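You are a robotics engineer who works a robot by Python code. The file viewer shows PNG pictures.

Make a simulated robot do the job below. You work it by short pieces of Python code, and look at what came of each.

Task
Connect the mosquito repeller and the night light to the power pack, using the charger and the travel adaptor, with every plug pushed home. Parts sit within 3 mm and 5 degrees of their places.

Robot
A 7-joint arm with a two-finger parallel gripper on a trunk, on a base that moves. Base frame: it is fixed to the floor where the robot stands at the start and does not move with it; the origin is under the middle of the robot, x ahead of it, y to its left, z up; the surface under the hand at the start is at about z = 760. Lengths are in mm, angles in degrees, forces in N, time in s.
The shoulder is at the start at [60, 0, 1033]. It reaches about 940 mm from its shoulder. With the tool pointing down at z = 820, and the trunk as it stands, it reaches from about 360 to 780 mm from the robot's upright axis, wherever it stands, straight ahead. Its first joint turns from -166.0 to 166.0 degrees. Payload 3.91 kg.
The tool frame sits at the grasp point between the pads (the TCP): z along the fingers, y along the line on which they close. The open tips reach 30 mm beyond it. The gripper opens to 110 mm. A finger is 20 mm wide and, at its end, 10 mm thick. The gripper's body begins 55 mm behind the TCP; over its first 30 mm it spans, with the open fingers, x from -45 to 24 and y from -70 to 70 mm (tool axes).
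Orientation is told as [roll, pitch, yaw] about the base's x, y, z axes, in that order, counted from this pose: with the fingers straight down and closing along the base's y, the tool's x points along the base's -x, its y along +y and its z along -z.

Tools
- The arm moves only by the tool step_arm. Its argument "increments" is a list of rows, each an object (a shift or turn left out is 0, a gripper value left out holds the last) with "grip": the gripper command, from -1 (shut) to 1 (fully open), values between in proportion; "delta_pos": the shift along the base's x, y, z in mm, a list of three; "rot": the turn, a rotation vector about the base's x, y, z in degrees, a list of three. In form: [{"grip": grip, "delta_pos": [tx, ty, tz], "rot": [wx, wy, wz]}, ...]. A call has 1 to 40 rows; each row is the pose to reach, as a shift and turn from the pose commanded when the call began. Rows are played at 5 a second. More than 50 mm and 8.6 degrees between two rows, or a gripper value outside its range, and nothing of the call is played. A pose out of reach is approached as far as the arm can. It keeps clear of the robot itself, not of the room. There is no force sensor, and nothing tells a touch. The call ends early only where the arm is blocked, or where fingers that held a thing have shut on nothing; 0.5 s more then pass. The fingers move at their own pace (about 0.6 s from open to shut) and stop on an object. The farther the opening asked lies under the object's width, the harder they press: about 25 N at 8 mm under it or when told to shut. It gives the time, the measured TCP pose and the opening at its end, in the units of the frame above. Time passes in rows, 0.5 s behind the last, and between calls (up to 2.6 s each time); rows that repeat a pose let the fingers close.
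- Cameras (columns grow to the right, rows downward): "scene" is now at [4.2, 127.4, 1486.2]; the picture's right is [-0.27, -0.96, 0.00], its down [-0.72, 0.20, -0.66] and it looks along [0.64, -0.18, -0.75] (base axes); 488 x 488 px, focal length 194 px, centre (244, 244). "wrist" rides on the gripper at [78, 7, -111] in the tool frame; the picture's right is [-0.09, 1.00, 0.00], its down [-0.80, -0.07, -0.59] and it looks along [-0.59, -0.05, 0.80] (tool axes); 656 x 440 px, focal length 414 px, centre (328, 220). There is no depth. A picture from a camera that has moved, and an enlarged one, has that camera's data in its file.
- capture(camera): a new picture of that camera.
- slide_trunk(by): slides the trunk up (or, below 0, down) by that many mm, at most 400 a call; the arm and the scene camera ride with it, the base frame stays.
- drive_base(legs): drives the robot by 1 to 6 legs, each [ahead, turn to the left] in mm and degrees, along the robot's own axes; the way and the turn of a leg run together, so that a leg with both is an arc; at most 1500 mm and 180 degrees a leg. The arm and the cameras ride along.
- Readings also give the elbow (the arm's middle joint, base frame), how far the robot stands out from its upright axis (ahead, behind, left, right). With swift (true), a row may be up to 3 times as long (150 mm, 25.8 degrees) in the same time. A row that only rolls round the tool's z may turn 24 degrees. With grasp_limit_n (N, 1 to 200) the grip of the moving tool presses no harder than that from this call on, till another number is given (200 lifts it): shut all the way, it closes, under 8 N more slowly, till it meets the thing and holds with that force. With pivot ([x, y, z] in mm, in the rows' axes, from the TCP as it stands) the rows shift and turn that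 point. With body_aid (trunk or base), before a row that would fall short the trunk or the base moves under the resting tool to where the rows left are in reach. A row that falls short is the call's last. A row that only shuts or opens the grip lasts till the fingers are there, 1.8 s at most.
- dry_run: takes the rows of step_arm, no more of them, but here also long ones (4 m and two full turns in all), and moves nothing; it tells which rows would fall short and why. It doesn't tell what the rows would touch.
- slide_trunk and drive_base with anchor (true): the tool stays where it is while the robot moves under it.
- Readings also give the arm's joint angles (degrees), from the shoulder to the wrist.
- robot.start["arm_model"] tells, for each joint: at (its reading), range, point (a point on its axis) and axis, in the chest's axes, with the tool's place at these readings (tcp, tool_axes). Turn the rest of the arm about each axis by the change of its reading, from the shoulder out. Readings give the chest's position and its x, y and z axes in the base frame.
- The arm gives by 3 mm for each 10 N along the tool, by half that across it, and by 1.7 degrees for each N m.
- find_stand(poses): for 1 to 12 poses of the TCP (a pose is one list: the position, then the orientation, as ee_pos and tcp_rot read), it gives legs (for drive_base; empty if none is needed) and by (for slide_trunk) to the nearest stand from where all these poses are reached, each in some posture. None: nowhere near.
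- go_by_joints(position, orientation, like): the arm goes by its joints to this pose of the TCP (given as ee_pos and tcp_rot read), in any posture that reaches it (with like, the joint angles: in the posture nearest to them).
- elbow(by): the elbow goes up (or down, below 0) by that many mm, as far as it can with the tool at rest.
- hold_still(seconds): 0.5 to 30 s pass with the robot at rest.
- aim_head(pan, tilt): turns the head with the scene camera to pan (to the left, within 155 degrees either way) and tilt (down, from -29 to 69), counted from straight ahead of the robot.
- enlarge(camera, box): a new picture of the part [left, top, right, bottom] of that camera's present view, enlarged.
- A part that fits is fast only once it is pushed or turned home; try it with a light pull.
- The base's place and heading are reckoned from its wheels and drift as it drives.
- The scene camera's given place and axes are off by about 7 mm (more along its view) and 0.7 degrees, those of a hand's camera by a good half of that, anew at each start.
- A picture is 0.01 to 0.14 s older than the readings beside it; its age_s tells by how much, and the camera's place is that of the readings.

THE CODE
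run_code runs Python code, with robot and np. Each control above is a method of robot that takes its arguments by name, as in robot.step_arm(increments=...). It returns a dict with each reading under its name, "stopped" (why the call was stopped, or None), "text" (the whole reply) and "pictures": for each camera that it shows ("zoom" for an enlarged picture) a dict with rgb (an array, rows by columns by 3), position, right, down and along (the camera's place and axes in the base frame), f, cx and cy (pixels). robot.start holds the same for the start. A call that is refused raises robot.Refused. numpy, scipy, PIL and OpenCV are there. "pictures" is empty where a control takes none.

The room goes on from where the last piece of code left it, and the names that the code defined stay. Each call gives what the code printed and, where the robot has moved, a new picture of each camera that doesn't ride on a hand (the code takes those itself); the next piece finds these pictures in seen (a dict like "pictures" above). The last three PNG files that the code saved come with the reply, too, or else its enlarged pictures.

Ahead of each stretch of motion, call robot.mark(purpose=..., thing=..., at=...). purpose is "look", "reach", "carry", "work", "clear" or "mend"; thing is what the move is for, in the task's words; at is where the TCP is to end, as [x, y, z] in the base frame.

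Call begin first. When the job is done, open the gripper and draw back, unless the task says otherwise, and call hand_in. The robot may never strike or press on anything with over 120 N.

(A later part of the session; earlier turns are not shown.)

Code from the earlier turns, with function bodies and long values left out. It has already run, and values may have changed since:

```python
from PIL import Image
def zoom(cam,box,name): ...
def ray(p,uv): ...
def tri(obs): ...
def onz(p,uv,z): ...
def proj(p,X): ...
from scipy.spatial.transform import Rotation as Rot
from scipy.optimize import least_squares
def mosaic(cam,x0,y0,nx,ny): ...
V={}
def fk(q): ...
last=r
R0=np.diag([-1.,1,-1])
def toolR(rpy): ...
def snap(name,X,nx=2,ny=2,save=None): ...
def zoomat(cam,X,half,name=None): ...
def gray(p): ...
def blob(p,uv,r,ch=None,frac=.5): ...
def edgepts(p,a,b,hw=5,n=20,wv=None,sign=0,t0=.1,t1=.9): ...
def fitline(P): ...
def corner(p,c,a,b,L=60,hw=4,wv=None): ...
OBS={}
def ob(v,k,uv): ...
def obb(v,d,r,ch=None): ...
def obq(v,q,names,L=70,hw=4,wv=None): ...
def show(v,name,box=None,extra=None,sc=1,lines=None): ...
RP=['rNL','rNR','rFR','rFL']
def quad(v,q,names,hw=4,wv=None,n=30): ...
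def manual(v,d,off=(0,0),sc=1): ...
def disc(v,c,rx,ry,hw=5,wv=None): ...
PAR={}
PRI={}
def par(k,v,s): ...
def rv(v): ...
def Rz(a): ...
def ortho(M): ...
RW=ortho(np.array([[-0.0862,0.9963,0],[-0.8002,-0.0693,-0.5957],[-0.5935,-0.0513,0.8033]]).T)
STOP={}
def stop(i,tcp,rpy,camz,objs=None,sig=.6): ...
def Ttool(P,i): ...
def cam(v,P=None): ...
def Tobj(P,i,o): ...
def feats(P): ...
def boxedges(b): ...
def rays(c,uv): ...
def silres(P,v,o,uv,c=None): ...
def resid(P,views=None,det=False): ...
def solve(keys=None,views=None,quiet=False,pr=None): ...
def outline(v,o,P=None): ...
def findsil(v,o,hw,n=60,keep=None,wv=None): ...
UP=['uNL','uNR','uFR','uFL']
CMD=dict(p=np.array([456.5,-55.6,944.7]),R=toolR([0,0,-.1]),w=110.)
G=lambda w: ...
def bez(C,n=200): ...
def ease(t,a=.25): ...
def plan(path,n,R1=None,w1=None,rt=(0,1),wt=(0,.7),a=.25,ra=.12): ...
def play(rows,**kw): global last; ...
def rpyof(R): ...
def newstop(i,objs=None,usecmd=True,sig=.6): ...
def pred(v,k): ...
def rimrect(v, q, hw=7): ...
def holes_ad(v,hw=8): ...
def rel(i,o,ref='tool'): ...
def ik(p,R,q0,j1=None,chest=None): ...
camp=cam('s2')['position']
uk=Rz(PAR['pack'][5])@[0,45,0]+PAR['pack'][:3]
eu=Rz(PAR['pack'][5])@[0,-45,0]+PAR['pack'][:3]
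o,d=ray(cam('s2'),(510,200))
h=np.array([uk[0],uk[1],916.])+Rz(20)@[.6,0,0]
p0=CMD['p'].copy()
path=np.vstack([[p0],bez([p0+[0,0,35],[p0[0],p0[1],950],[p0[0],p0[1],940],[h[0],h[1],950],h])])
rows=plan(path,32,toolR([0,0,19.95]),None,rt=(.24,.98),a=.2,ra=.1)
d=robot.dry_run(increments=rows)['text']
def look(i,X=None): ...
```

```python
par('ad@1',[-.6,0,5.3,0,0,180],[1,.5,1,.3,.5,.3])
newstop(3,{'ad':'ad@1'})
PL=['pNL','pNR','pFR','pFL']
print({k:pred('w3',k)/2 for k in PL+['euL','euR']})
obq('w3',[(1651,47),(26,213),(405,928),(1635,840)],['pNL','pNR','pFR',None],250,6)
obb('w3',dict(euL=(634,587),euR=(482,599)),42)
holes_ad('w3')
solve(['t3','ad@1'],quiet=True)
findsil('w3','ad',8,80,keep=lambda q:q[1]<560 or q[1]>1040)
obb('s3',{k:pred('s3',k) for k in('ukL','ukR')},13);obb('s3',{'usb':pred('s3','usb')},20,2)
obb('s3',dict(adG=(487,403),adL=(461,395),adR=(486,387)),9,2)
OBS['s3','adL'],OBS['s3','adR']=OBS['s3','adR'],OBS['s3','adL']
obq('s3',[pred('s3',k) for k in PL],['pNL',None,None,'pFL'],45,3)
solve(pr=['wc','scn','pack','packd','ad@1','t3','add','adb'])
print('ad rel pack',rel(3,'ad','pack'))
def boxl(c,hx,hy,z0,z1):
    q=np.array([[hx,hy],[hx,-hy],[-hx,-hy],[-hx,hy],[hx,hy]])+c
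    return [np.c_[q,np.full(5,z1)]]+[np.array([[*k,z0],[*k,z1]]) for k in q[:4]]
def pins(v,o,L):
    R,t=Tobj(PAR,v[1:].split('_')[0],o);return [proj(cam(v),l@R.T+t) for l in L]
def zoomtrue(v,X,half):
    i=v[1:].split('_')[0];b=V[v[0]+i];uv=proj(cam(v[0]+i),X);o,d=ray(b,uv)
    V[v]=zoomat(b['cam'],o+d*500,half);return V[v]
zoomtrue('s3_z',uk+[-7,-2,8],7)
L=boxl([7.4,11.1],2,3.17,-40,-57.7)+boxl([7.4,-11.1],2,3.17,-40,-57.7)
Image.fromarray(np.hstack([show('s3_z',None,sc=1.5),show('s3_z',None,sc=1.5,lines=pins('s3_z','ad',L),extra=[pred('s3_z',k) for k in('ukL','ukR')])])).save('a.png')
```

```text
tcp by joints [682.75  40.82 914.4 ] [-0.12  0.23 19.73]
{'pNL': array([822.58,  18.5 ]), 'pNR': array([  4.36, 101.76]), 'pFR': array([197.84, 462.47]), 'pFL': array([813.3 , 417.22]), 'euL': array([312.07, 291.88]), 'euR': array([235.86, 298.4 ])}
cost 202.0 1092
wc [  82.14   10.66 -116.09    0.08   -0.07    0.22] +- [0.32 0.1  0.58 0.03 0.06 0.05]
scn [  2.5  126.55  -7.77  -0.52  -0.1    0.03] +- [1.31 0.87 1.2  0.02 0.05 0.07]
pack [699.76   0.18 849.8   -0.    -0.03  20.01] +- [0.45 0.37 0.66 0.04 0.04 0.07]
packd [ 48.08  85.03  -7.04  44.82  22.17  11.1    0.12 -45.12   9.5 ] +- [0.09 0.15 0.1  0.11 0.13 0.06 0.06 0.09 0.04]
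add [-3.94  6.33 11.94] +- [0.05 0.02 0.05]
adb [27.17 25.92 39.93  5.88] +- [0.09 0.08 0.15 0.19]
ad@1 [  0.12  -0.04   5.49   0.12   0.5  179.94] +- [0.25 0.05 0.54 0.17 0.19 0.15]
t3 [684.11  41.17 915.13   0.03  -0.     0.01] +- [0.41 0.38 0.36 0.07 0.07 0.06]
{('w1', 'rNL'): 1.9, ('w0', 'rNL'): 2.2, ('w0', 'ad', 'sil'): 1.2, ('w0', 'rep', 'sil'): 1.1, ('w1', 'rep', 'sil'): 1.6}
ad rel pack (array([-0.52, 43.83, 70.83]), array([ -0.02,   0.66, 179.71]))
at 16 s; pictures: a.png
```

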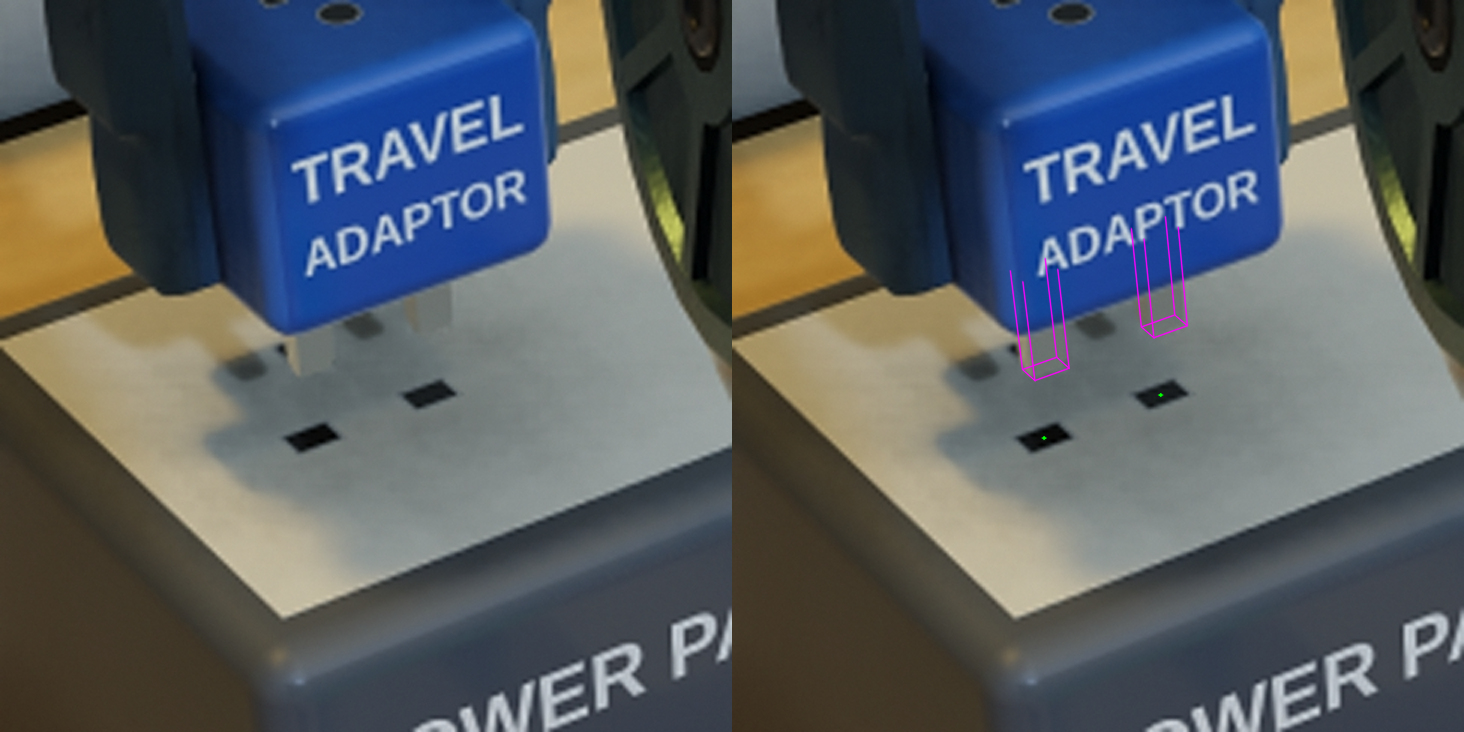

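```python
RPk=Rz(20)
def lin(d,n,rot=(0,0,0),w1=None,a=.25,**kw):
    d=RPk@np.array(d,float);R1=rv(RPk@np.array(rot,float))@CMD['R']
    return play(plan([CMD['p'],CMD['p']+d],n,R1,w1,a=a),**kw)
lin([.85,1.1,-6],3,[0,-.5,.25])
look(4);newstop(4,{'ad':'ad@1'})
def packw(v,names=('pNL','pNR','pFR',None),eu_=True):
    for hw in (20,4):
        obq(v,[pred(v,k) for k in PL],list(names),250,hw)
        if eu_: obb(v,{k:pred(v,k) for k in('euL','euR')},50)
        solve(['t'+v[1:]],views=[v],quiet=True)
print({k:pred('w4',k)/2 for k in PL})
packw('w4',('pNL',None,'pFR',None));holes_ad('w4');findsil('w4','ad',6,80,keep=lambda q:q[1]<560 or q[1]>1040)
obb('s4',{k:pred('s4',k) for k in('adG','adL','adR')},9,2);obb('s4',{'usb':pred('s4','usb')},20,2)
solve(['t4','z4','ad@1'])
print('ad rel pack',rel(4,'ad','pack'))
zoomtrue('s4_z',uk+[-7,-2,8],7)
Image.fromarray(np.hstack([show('s4_z',None,sc=1.5),show('s4_z',None,sc=1.5,lines=pins('s4_z','ad',L),extra=[pred('s4_z',k) for k in('ukL','ukR')])])).save('a.png')
show('w4','b.png',sc=.5);
```

```text
stopped: None | t 17.3 ee [685.7, 43.2, 910.4] [0.1, -0.7, 20.3] w 51.7 cmd [685.06  43.56 910.  ] q [-0.2, 40.1, 7.8, 53.9, -4.9, 85.7, -13.8] trunk [-278.0, 332.0]
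tcp by joints [684.26  42.13 910.53] [ 0.14 -0.4  20.2 ]
{'pNL': array([824.09,  17.49]), 'pNR': array([-21.53,  97.22]), 'pFR': array([182.61, 465.44]), 'pFL': array([810.66, 421.5 ])}
cost 196.7 1060
t4 [685.    43.42 910.87  -0.01  -0.06  -0.02] +- [0.08 0.07 0.11 0.06 0.07 0.02]
z4 [1286.99] +- [0.13]
ad@1 [  0.13  -0.04   5.48   0.15   0.53 179.94] +- [0.07 0.02 0.09 0.13 0.1  0.11]
{('w1', 'rNL'): 1.9, ('w0', 'rNL'): 2.2, ('w0', 'ad', 'sil'): 1.2, ('w0', 'rep', 'sil'): 1.1, ('w1', 'rep', 'sil'): 1.6}
ad rel pack (array([ 1.02, 45.61, 66.57]), array([   0.25,   -0.1 , -179.83]))
at 17 s; pictures: scene, a.png, b.png
```

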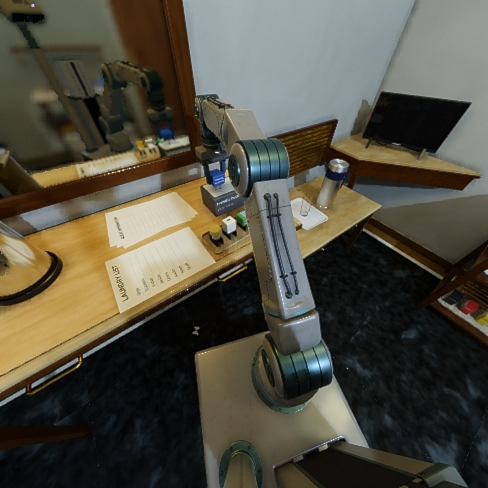

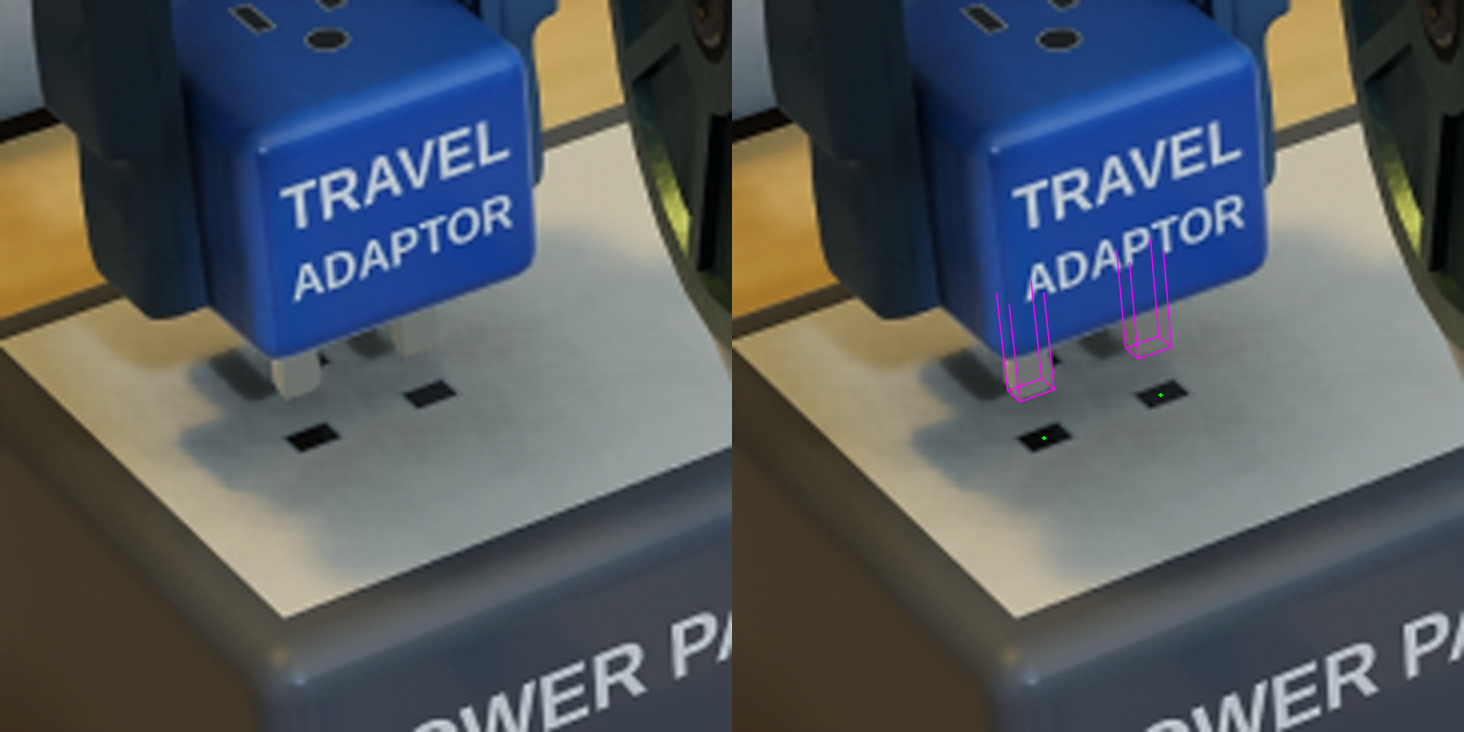

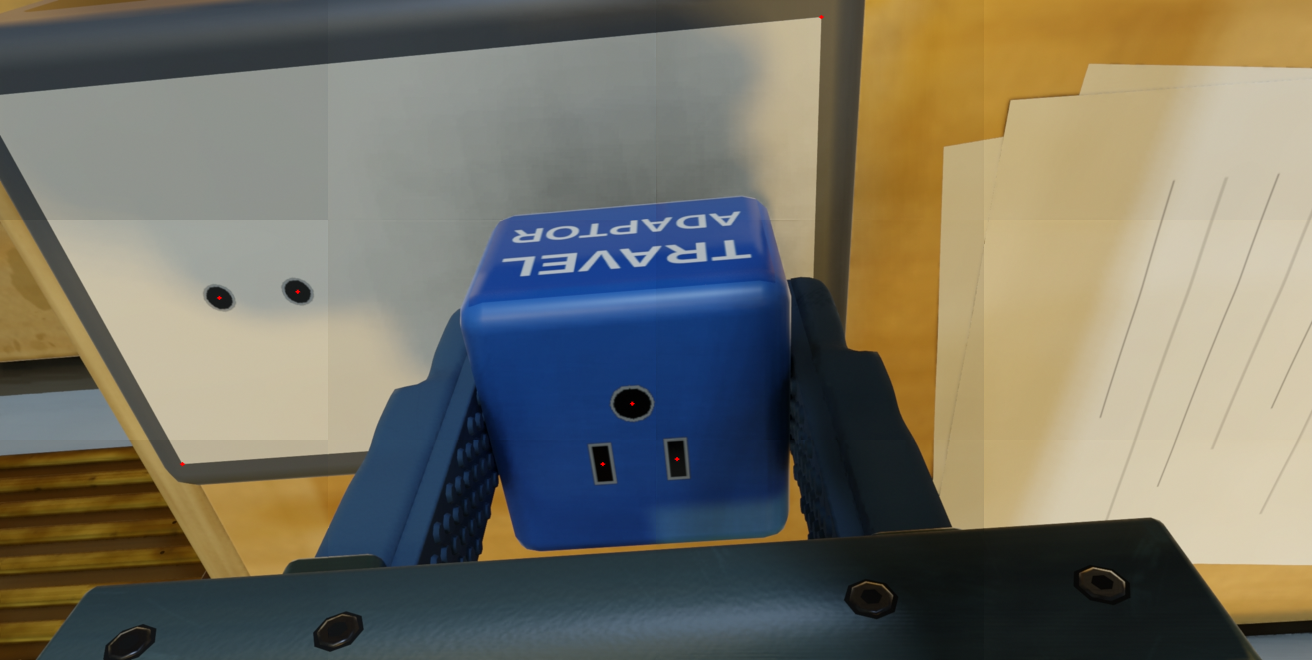

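```python
robot.mark(purpose='work',thing='travel adaptor',at=[684.5,42.5,884.5])
def rowsP(ds,rot=(0,0,0),**kw): return [dict(delta_pos=(RPk@np.array(d,float)).tolist(),rot=(RPk@np.array(rot,float)).tolist(),**kw) for d in ds]
play(rowsP([[-.75,-.65,-1.5],[-.75,-.65,-3.5],[-.75,-.65,-6],[-.75,-.65,-9],[-.75,-.65,-12],[-.75,-.65,-15]],[-.15,0,-.1]))
if last['ee_pos'][2]-CMD['p'][2]<3 and not last['stopped']:
    lin([0,0,-17],7)
look(5);newstop(5,{'ad':'ad@2'},False)
def held(k,old,s=(.5,.3,2,.2,.8,.2)): par(k,PAR[old],s)
held('ad@2','ad@1')
zoomtrue('s5_z',uk+[-7,-2,8],7);show('s5_z','a.png',sc=1.5);
```

```text
stopped: None | t 18.8 ee [683.9, 43.1, 895.8] [-0.5, -0.7, 20.0] w 51.7 cmd [684.58  42.7  895.  ] q [-0.3, 39.6, 7.6, 57.1, -5.2, 82.8, -13.4] trunk [-278.0, 332.0]
stopped: None | t 20.4 ee [682.3, 42.6, 884.2] [-0.4, -0.8, 20.2] w 51.7 cmd [684.58  42.7  878.  ] q [-0.2, 39.7, 7.6, 58.8, -5.2, 80.9, -13.4] trunk [-278.0, 332.0]
tcp by joints [683.9   42.23 883.64] [-0.48 -0.78 20.1 ]
at 20 s; pictures: scene, b.png, a.png
```

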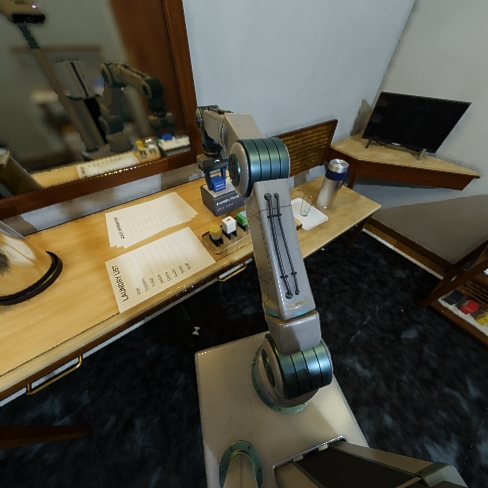

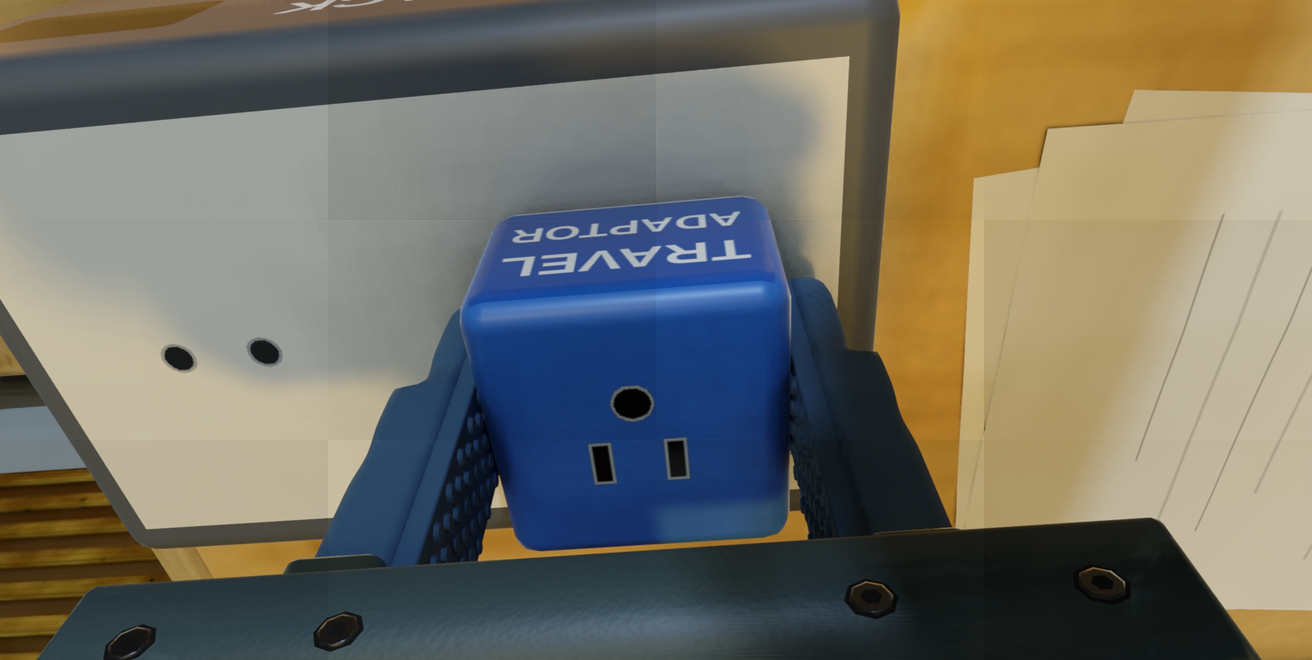

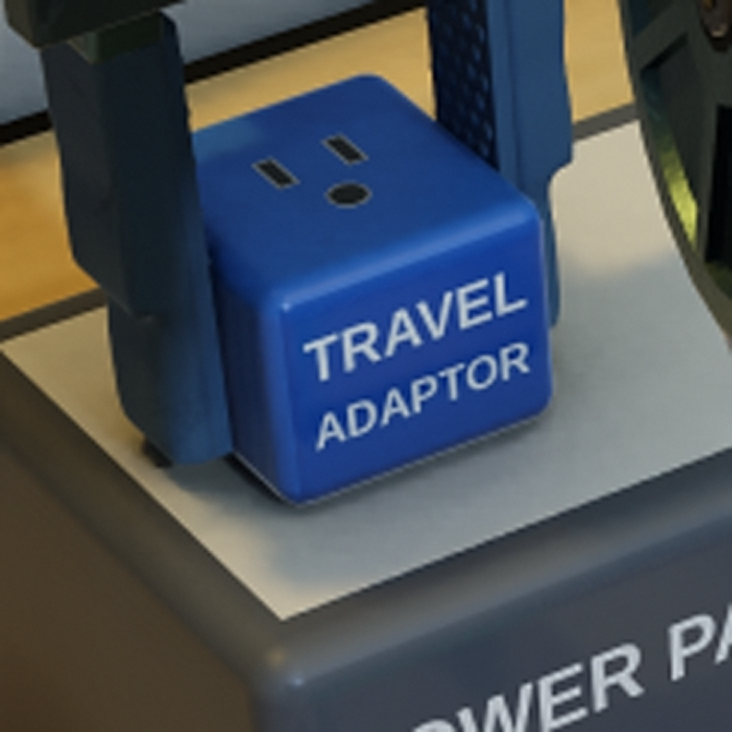

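```python
def fit_ad(i):
    w,s=f'w{i}',f's{i}'
    packw(w,('pNL',None,'pFR',None));holes_ad(w);findsil(w,'ad',6,80,keep=lambda q:q[1]<560 or q[1]>1040)
    obb(s,{k:pred(s,k) for k in('adG','adL','adR')},9,2);obb(s,{'usb':pred(s,'usb')},20,2)
    solve([f't{i}',f'z{i}',STOP[str(i)]['objs']['ad']],views=[w,s]);print('ad rel pack',rel(i,'ad','pack'))
fit_ad(5)
assert rel(5,'ad','pack')[0][2]<40.7
lin([0,0,8.5],4)
look(6);held('ad@3','ad@2');newstop(6,{'ad':'ad@3'},False);fit_ad(6)
```

```text
cost 12.5 82
t5 [683.67  42.57 885.36  -0.17  -0.05  -0.12] +- [0.05 0.06 0.11 0.08 0.07 0.02]
z5 [1286.95] +- [0.13]
ad@2 [  0.24  -0.06   5.35   0.12   0.56 179.94] +- [0.11 0.03 0.14 0.14 0.14 0.13]
{}
ad rel pack (array([-0.42, 45.33, 40.92]), array([ -0.47,  -0.19, 179.98]))
Traceback (most recent call last):
  File "code20", line 7, in <module>
    assert rel(5,'ad','pack')[0][2]<40.7
           ^^^^^^^^^^^^^^^^^^^^^^^^^^^^^
AssertionError
at 20 s; pictures: none, as the robot has not moved
```

```python
X=PAR['ad'][:3]-[0,0,40]
ims=[]
for v,hw,sc in (('w1',260,1.5),('s1',97,4)):
    u=proj(cam(v),X).astype(int);im=show(v,None,[u[0]-hw,u[1]-hw,u[0]+hw,u[1]+hw],sc=sc);ims.append(g2:=(255*(im[:776,:776]/255.)**.55).astype(np.uint8))
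Image.fromarray(np.hstack(ims)).save('a.png')
X=(PAR['ch'][:3]+PAR['lamp'][:3])/2;X[2]=790;ims=[]
for v,hw,sc in (('w1',400,1),('s1',133,3)):
    u=proj(cam(v),X).astype(int);u[1]=max(u[1],hw);print(u-hw);im=show(v,None,[u[0]-hw,u[1]-hw,u[0]+hw,u[1]+hw],sc=sc);ims.append((255*(im[:798,:798]/255.)**.55).astype(np.uint8))
Image.fromarray(np.hstack(ims)).save('b.png')
print(PAR['ad'],PAR['rep'],PAR['ch'],PAR['lamp'],PAR['pack'])
```

```text
[1613    0]
[249 571]
[ 571.79 -118.28  829.64   -0.03    0.     23.59] [533.75 -31.35 825.37  -0.07   0.01  23.34] [503.65  37.52 835.68   0.01  -0.    23.73] [480.66  89.75 839.46  -0.     0.    22.  ] [699.76   0.18 849.8   -0.    -0.03  20.01]
at 20 s; pictures: a.png, b.png
```

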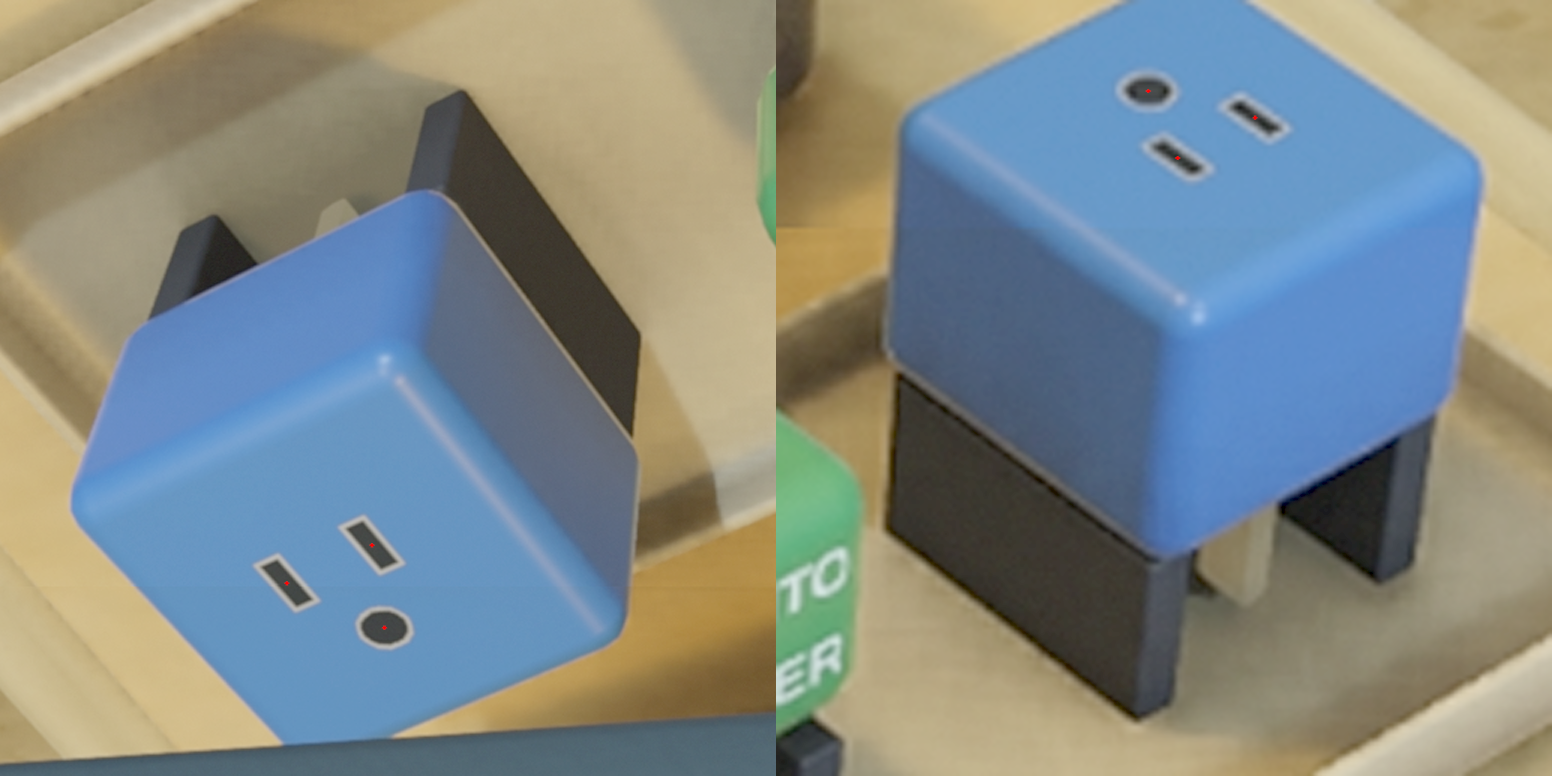

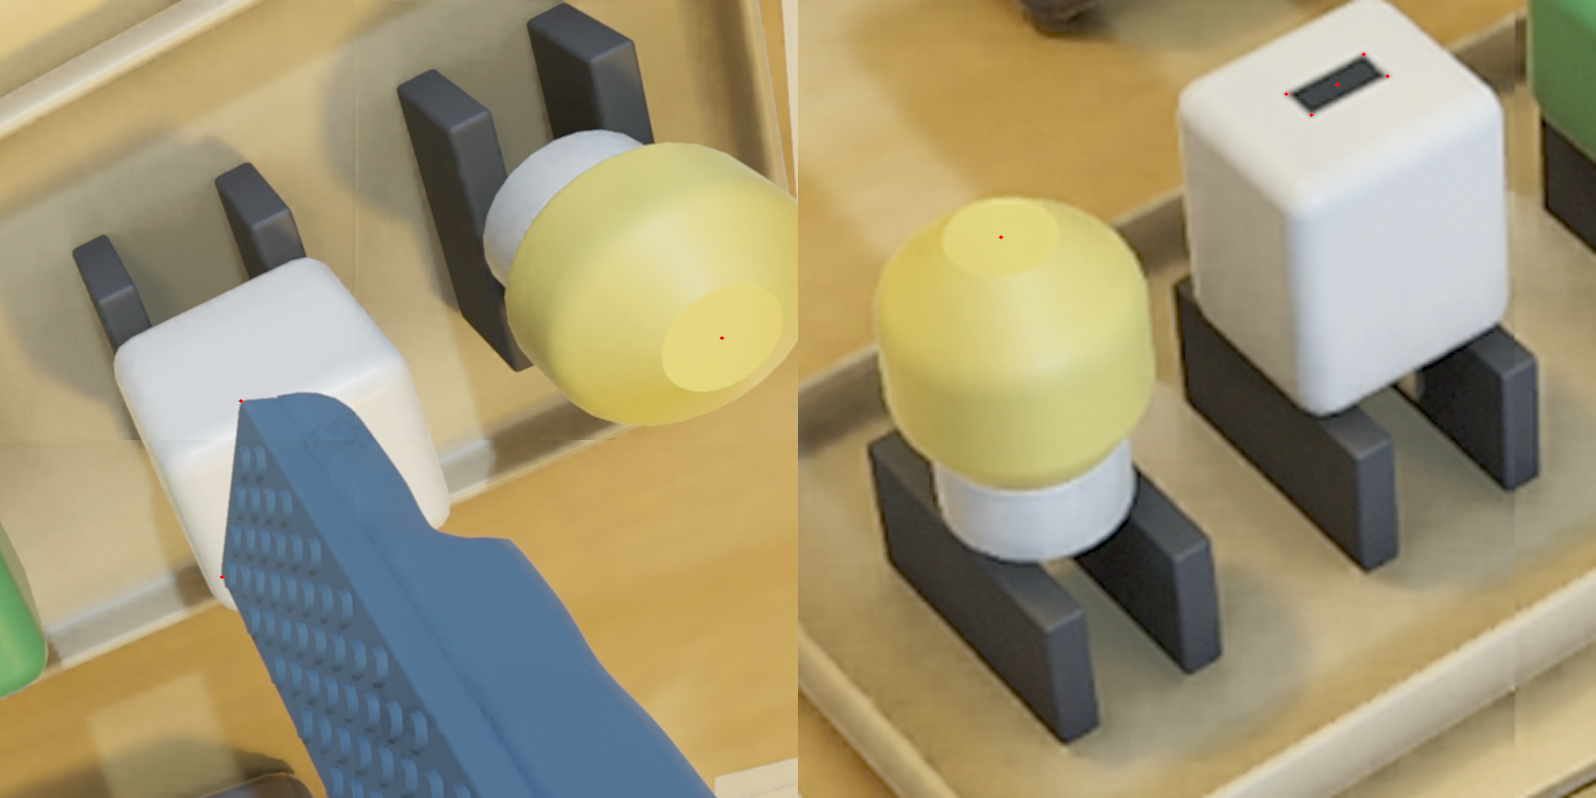

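```python
cw,cs=cam('w1'),cam('s1')
W_=lambda x,y:(x+1613,y);S_=lambda x,y:((x-798)/3+249,y/3+571)
for nm,a,b in (('lampL',(613,51),(1066,622)),('lampR',(469,121),(1194,549)),('chL',(272,218),(1374,450)),('chR',(119,296),(1520,367)),('lampLb',(546,11),(1082,733)),('chRb',(90,243),(1525,483))):
    x,e=tri([(cw,W_(*a)),(cs,S_(*b))]);print(nm,x,e,Rz(-23.55)@(x-PAR['lamp' if nm[0]=='l' else 'ch'][:3]))
# adaptor's left rail: near end at local x=-27
u=proj(cs,PAR['ad'][:3]-[0,0,40]).astype(int)-97
for nm,b in (('top',(1171,562)),('bot',(1156,712))):
    o,d=ray(cs,(np.array(b)-[776,0])/4+u);o=Rz(-23.55)@(o-PAR['ad'][:3]);d=Rz(-23.55)@d
    for xx in (-26,-27,-28): print(nm,o+d*(xx-o[0])/d[0])
```

```text
lampL [454.57  90.38 789.06] [0.14, 0.14] [-23.67  11.   -50.41]
lampR [463.39  70.03 789.3 ] [0.01, 0.01] [-23.72 -11.18 -50.16]
chL [476.45  40.6  788.92] [0.06, 0.06] [-23.7   13.69 -46.77]
chR [487.32  15.95 789.42] [0.24, 0.24] [-23.59 -13.25 -46.26]
lampLb [454.41  90.08 764.81] [0.2, 0.2] [-23.93  10.79 -74.65]
chRb [487.11  15.72 764.63] [0.18, 0.18] [-23.87 -13.38 -71.06]
top [-26.    23.66 -38.45]
top [-27.    24.74 -37.22]
top [-28.    25.81 -36.  ]
bot [-26.    23.41 -62.57]
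bot [-27.    24.49 -61.28]
bot [-28.    25.57 -59.99]
at 20 s; pictures: none, as the robot has not moved
```

```python
play(rowsP([[0,0,z] for z in (-2,-3.5,-3,1,5,8,9.5)]))
look(6);held('ad@3','ad@2');newstop(6,{'ad':'ad@3'},False);fit_ad(6)
zoomtrue('s6_z',uk+[-7,-2,8],7)
Image.fromarray(np.hstack([show('s5_z',None,sc=1.5),show('s6_z',None,sc=1.5)])).save('a.png')
```

```text
stopped: None | t 22.0 ee [684.1, 42.5, 884.0] [-0.4, -0.5, 20.0] w 51.7 cmd [684.58  42.7  887.5 ] q [-0.1, 39.8, 7.6, 58.6, -5.0, 81.3, -13.5] trunk [-278.0, 332.0]
tcp by joints [684.21  41.49 883.81] [-0.22 -0.5  20.09]
cost 9.2 82
t6 [683.91  42.37 884.87   0.09  -0.07   0.04] +- [0.05 0.06 0.11 0.08 0.07 0.02]
z6 [1286.67] +- [0.13]
ad@3 [  0.13  -0.05   5.48   0.12   0.51 179.95] +- [0.11 0.03 0.14 0.14 0.14 0.13]
{}
ad rel pack (array([-0.36, 45.03, 40.56]), array([  -0.14,   -0.05, -180.  ]))
at 22 s; pictures: scene, b.png, a.png
```

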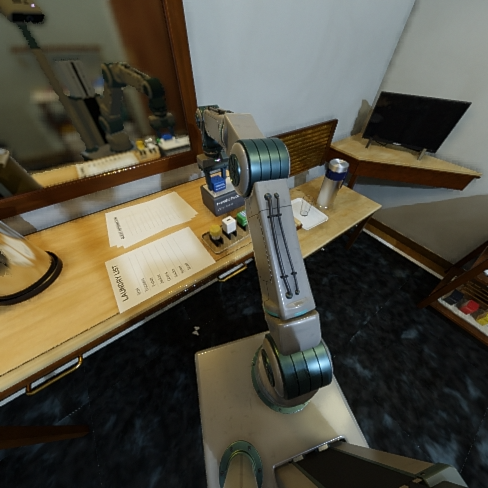

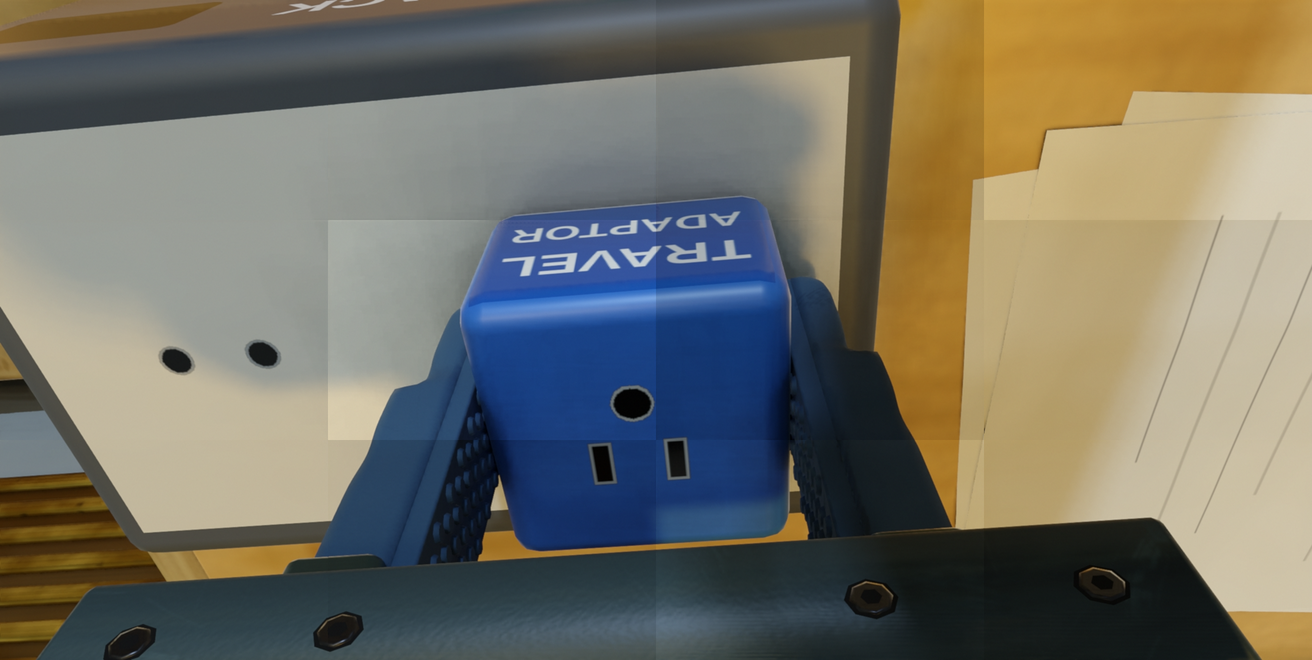

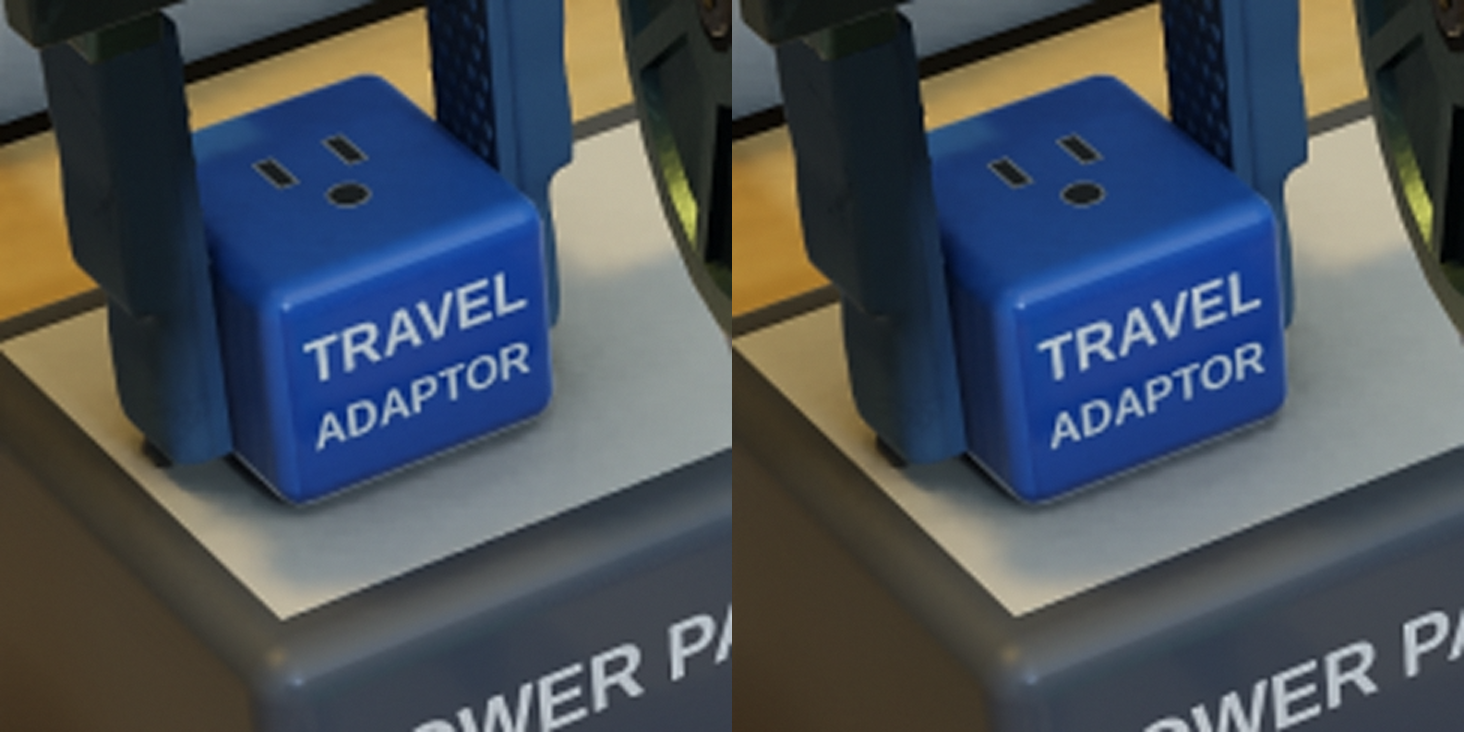

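```python
Ra,ta=Tobj(PAR,'6','ad');par('adP',list(ta)+[0,0,200],[1,1,1,.1,.1,.2])
robot.mark(purpose='clear',thing='travel adaptor',at=[684.6,42.7,925])
play([dict(delta_pos=[0,0,-2],grip=G(74)),dict(delta_pos=[0,0,-2],grip=G(74))])
assert last['width']>68
g=np.array([533.7,-31.4,824.]);p0=CMD['p'].copy()
path=np.vstack([bez([p0,p0+[0,0,55],p0+[-20,-10,55],[g[0],g[1],935],g+[0,0,40]]),[g]])
rows=plan(path,16,toolR([0,0,23.5]),78,rt=(.2,.7),wt=(.4,.5))
for q in rows: print(Rz(-20)@(CMD['p']+q['delta_pos']-PAR['pack'][:3]))
robot.mark(purpose='reach',thing='mosquito repeller',at=g.tolist())
play(rows)
look(7);newstop(7,{'ad':'adP'})
```

```text
stopped: None | t 22.9 ee [684.2, 42.9, 884.4] [-0.3, -0.5, 20.0] w 74.4 cmd [684.58  42.7  885.5 ] q [-0.1, 39.9, 7.6, 58.5, -5.0, 81.4, -13.4] trunk [-278.0, 332.0]
[ 0.25 45.14 38.49]
[-0.19 45.09 46.84]
[-3.24 44.75 60.39]
[-15.92  43.36  74.65]
[-37.11  41.05  80.74]
[-59.26  38.66  81.17]
[-81.28  36.29  78.53]
[-102.88   33.97   73.48]
[-123.71   31.73   65.87]
[-143.03   29.66   54.97]
[-158.81   27.97   39.44]
[-166.61   27.14   18.81]
[-166.85   27.12   -0.7 ]
[-166.85   27.12  -14.64]
[-166.85   27.12  -23.01]
[-166.85   27.12  -25.8 ]
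stopped: None | t 26.4 ee [533.6, -29.7, 823.2] [0.1, 0.0, 23.6] w 78.3 cmd [533.7 -31.4 824. ] q [9.3, 18.7, 6.9, 103.3, -2.5, 58.1, -25.0] trunk [-278.0, 332.0]
tcp by joints [532.4  -29.66 824.17] [ 0.07  0.09 23.47]
at 26 s; pictures: scene, a.png, b.png
```

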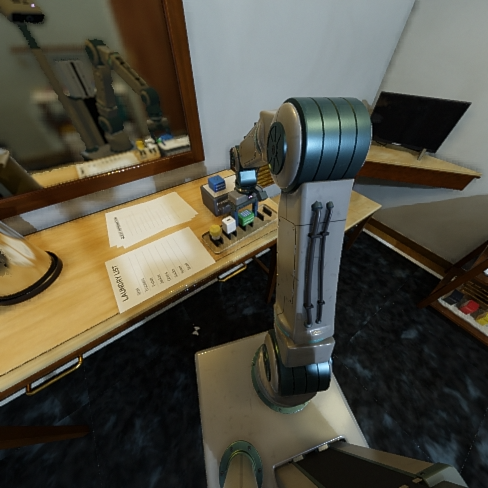

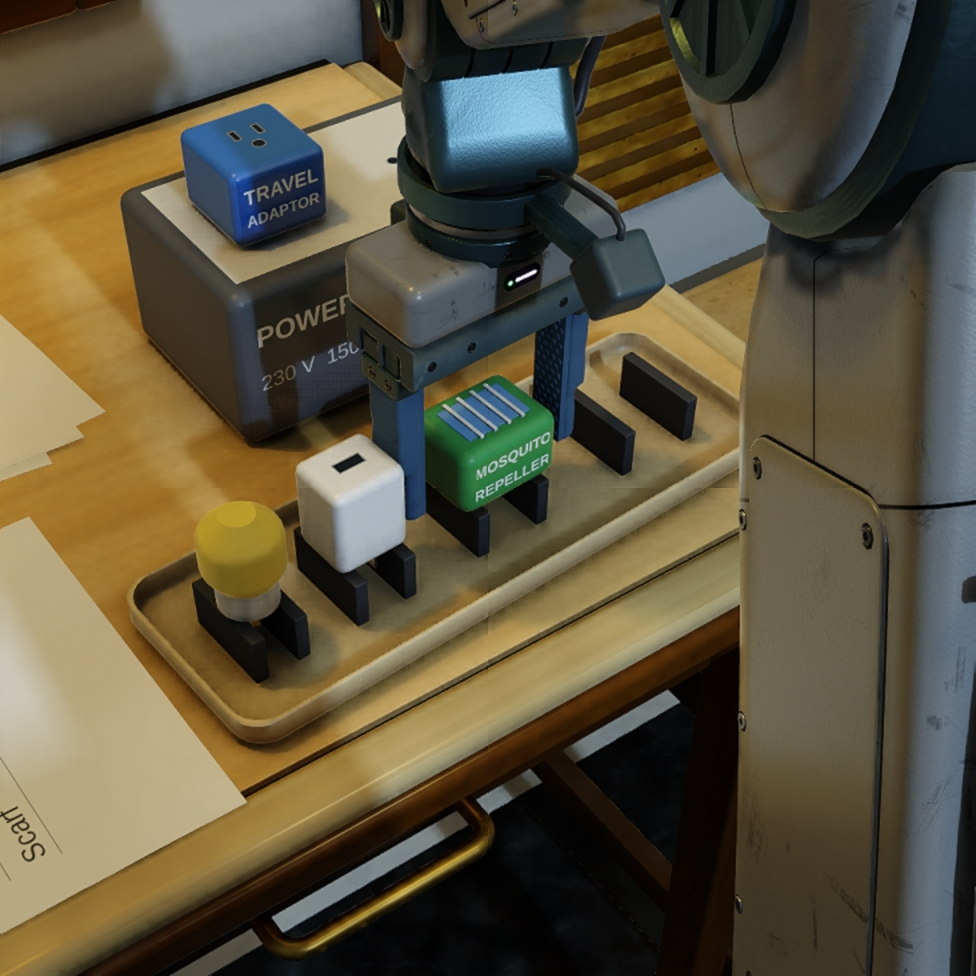

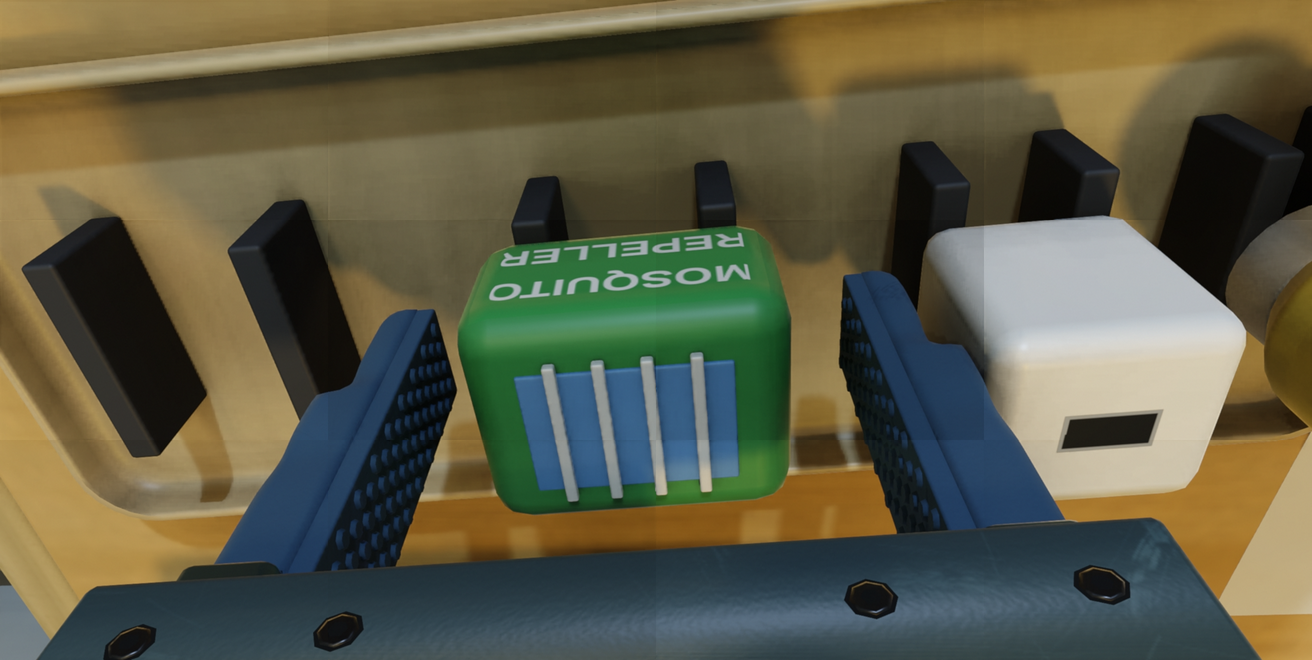

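```python
obb('s7',{'usb':pred('s7','usb')},20,2);print('usb seen-pred px',OBS['s7','usb']-pred('s7','usb'))
obb('s7',{k:pred('s7',k) for k in('adG','adL','adR')},9,2)
obq('s7',[pred('s7',k) for k in PL],['pNL',None,None,'pFL'],40,3)
for v in ('s1','s2','s6','s7'): print(v,OBS[v,'usb']-[V[v]['cx'],V[v]['cy']])
def panel(v,q=None,hw=12):
    q=[pred(v,k) for k in RP] if q is None else q
    quad(v,q,RP,hw,(-1,0,1),60);quad(v,[OBS[v,k] for k in RP],RP,3,(-1,0,1),60)
def usbq(v,hw=10,q=None):
    q=np.array([pred(v,k) for k in UP] if q is None else q,float);names=list(UP)
    e1,e2=q[1]-q[0],q[2]-q[1]
    if e1[0]*e2[1]-e1[1]*e2[0]>0: q=q[::-1];names=names[::-1]
    ce,q=rimrect(v,q,hw);ce,q=rimrect(v,q,2);ob(v,'usb',ce)
    for k,c in zip(names,q): ob(v,k,c)
panel('w7',[(1469,721),(1030,755),(1078,981),(1478,951)])
for v in ('w0','s1'):
    for k in UP: OBS.pop((v,k))
usbq('w7',6,[(2316,828),(2139,841),(2124,897),(2299,884)])
solve(['t7'],views=['w7'],quiet=True);findsil('w7','rep',10,80)
solve(pr=['wc','pack','packd','rep','repd','repb','ch','chd','adP','t7'])
print('rep in hand',rel(7,'rep'),'ch',rel(7,'ch'),'ad',rel(7,'ad','pack'))
c=cam('w7');R,t=Ttool(PAR,'7')
for uv in ((1926,694),(1852,686),(1790,556)):
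    o,d=ray(c,uv);o=R.T@(o-t);d=R.T@d;print('finger outline',o+d*(9.7-o[0])/d[0])
show('w7','a.png',[860,400,2560,1100],lines=[outline('w7','rep'),outline('w7','ch')]);
```

```text
usb seen-pred px [0.14 0.02]
s1 [-123.27 -192.7 ]
s2 [-123.24 -192.7 ]
s6 [-123.06 -193.23]
s7 [-123.21 -192.73]
cost 257.1 1439
wc [  82.21   10.66 -116.05    0.09   -0.11    0.23] +- [0.26 0.1  0.49 0.03 0.06 0.05]
pack [699.78   0.09 849.39  -0.    -0.03  20.02] +- [0.32 0.24 0.51 0.04 0.04 0.06]
packd [ 48.09  85.03  -7.03  44.82  22.18  11.1    0.11 -45.12   9.5 ] +- [0.08 0.13 0.1  0.1  0.13 0.06 0.04 0.08 0.02]
rep [533.55 -31.39 825.29  -0.08   0.    23.4 ] +- [0.28 0.23 0.52 0.05 0.05 0.1 ]
repd [12.04 17.94] +- [0.04 0.04]
repb [21.74 27.43 35.63  6.78] +- [0.09 0.07 0.18 0.18]
ch [503.65  37.37 835.23   0.03   0.01  23.64] +- [0.3  0.25 0.52 0.05 0.05 0.22]
chd [0.17 2.84 6.59] +- [0.1  0.05 0.05]
adP [683.84  42.28 890.11   0.    -0.   199.99] +- [0.89 0.28 0.62 0.1  0.1  0.2 ]
t7 [533.51 -30.2  823.26   0.08  -0.    -0.04] +- [0.27 0.23 0.29 0.1  0.1  0.08]
{('w0', 'rNL'): 2.1, ('w7', 'uFR'): 2.0, ('w0', 'ad', 'sil'): 1.3, ('w0', 'rep', 'sil'): 1.3, ('w1', 'rep', 'sil'): 1.8}
rep in hand (array([-0.44, -1.11,  2.04]), array([-0.24,  0.04, -0.12])) ch (array([-0.42, 73.91, 11.76]), array([-0.13,  0.  ,  0.12])) ad (array([-0.51, 45.09, 40.73]), array([  0.01,   0.03, 179.96]))
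finger outline [ 9.7  54.02  1.03]
finger outline [ 9.7  48.63  3.15]
finger outline [ 9.7  49.09 27.39]
at 26 s; pictures: a.png
```

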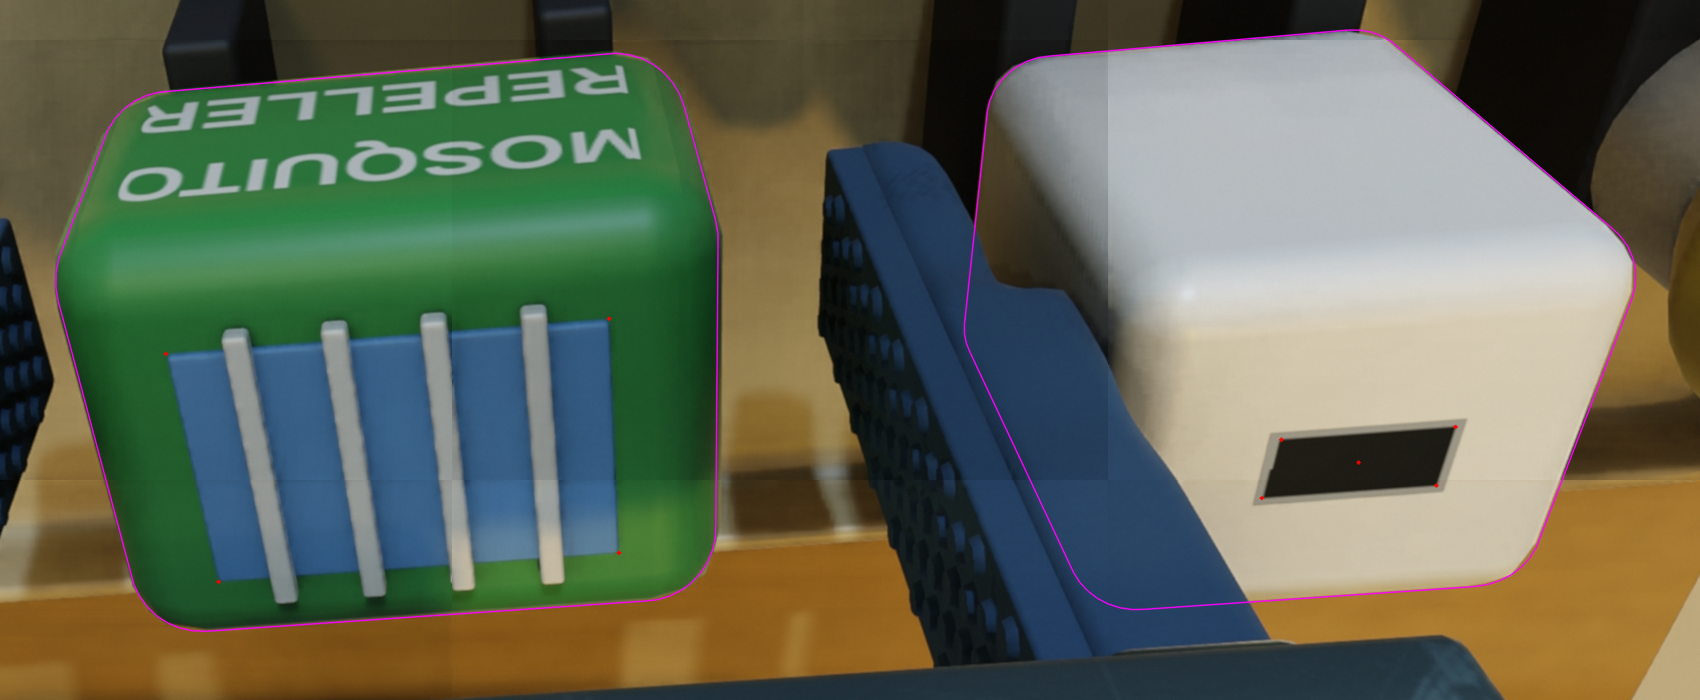

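```python
play([dict(delta_pos=(Rz(23.5)@[-.2,-.8,0]).tolist(),grip=G(60)),dict(delta_pos=(Rz(23.5)@[-.2,-.8,0]).tolist(),grip=-1)])
assert 50<last['width']<58
eu=Rz(PAR['pack'][5])@[0,-45,0]+PAR['pack'][:3]
p0=CMD['p'].copy();h=np.array([600,-35.5,925.])
path=np.vstack([[p0],bez([p0+[0,0,45],[p0[0],p0[1],915],h])])
robot.mark(purpose='carry',thing='mosquito repeller',at=(eu+[0,0,60]).tolist())
play(plan(path,10,toolR([0,0,21.5]),rt=(.5,1)))
look(8);par('rep@1',[-.2,0,2,0,0,0],[1,.3,1,.3,.5,.3]);newstop(8,{'ad':'adP','rep':'rep@1'})
zoomtrue('s8_z',CMD['p']-[0,0,35],9);show('s8_z','c.png',sc=2);
```

```text
stopped: None | t 27.6 ee [533.3, -30.6, 824.3] [0.1, 0.0, 23.6] w 55.3 cmd [533.84 -32.21 824.  ] q [9.4, 18.9, 6.9, 103.2, -2.5, 58.2, -25.1] trunk [-278.0, 332.0]
stopped: None | t 30.0 ee [599.1, -33.7, 925.0] [0.0, -0.2, 21.6] w 55.3 cmd [600.  -35.5 925. ] q [8.1, 24.2, 6.5, 77.9, -2.7, 77.9, -23.3] trunk [-278.0, 332.0]
tcp by joints [599.06 -34.93 925.42] [-0.11 -0.08 21.49]
at 30 s; pictures: scene, a.png, b.png, c.png
```

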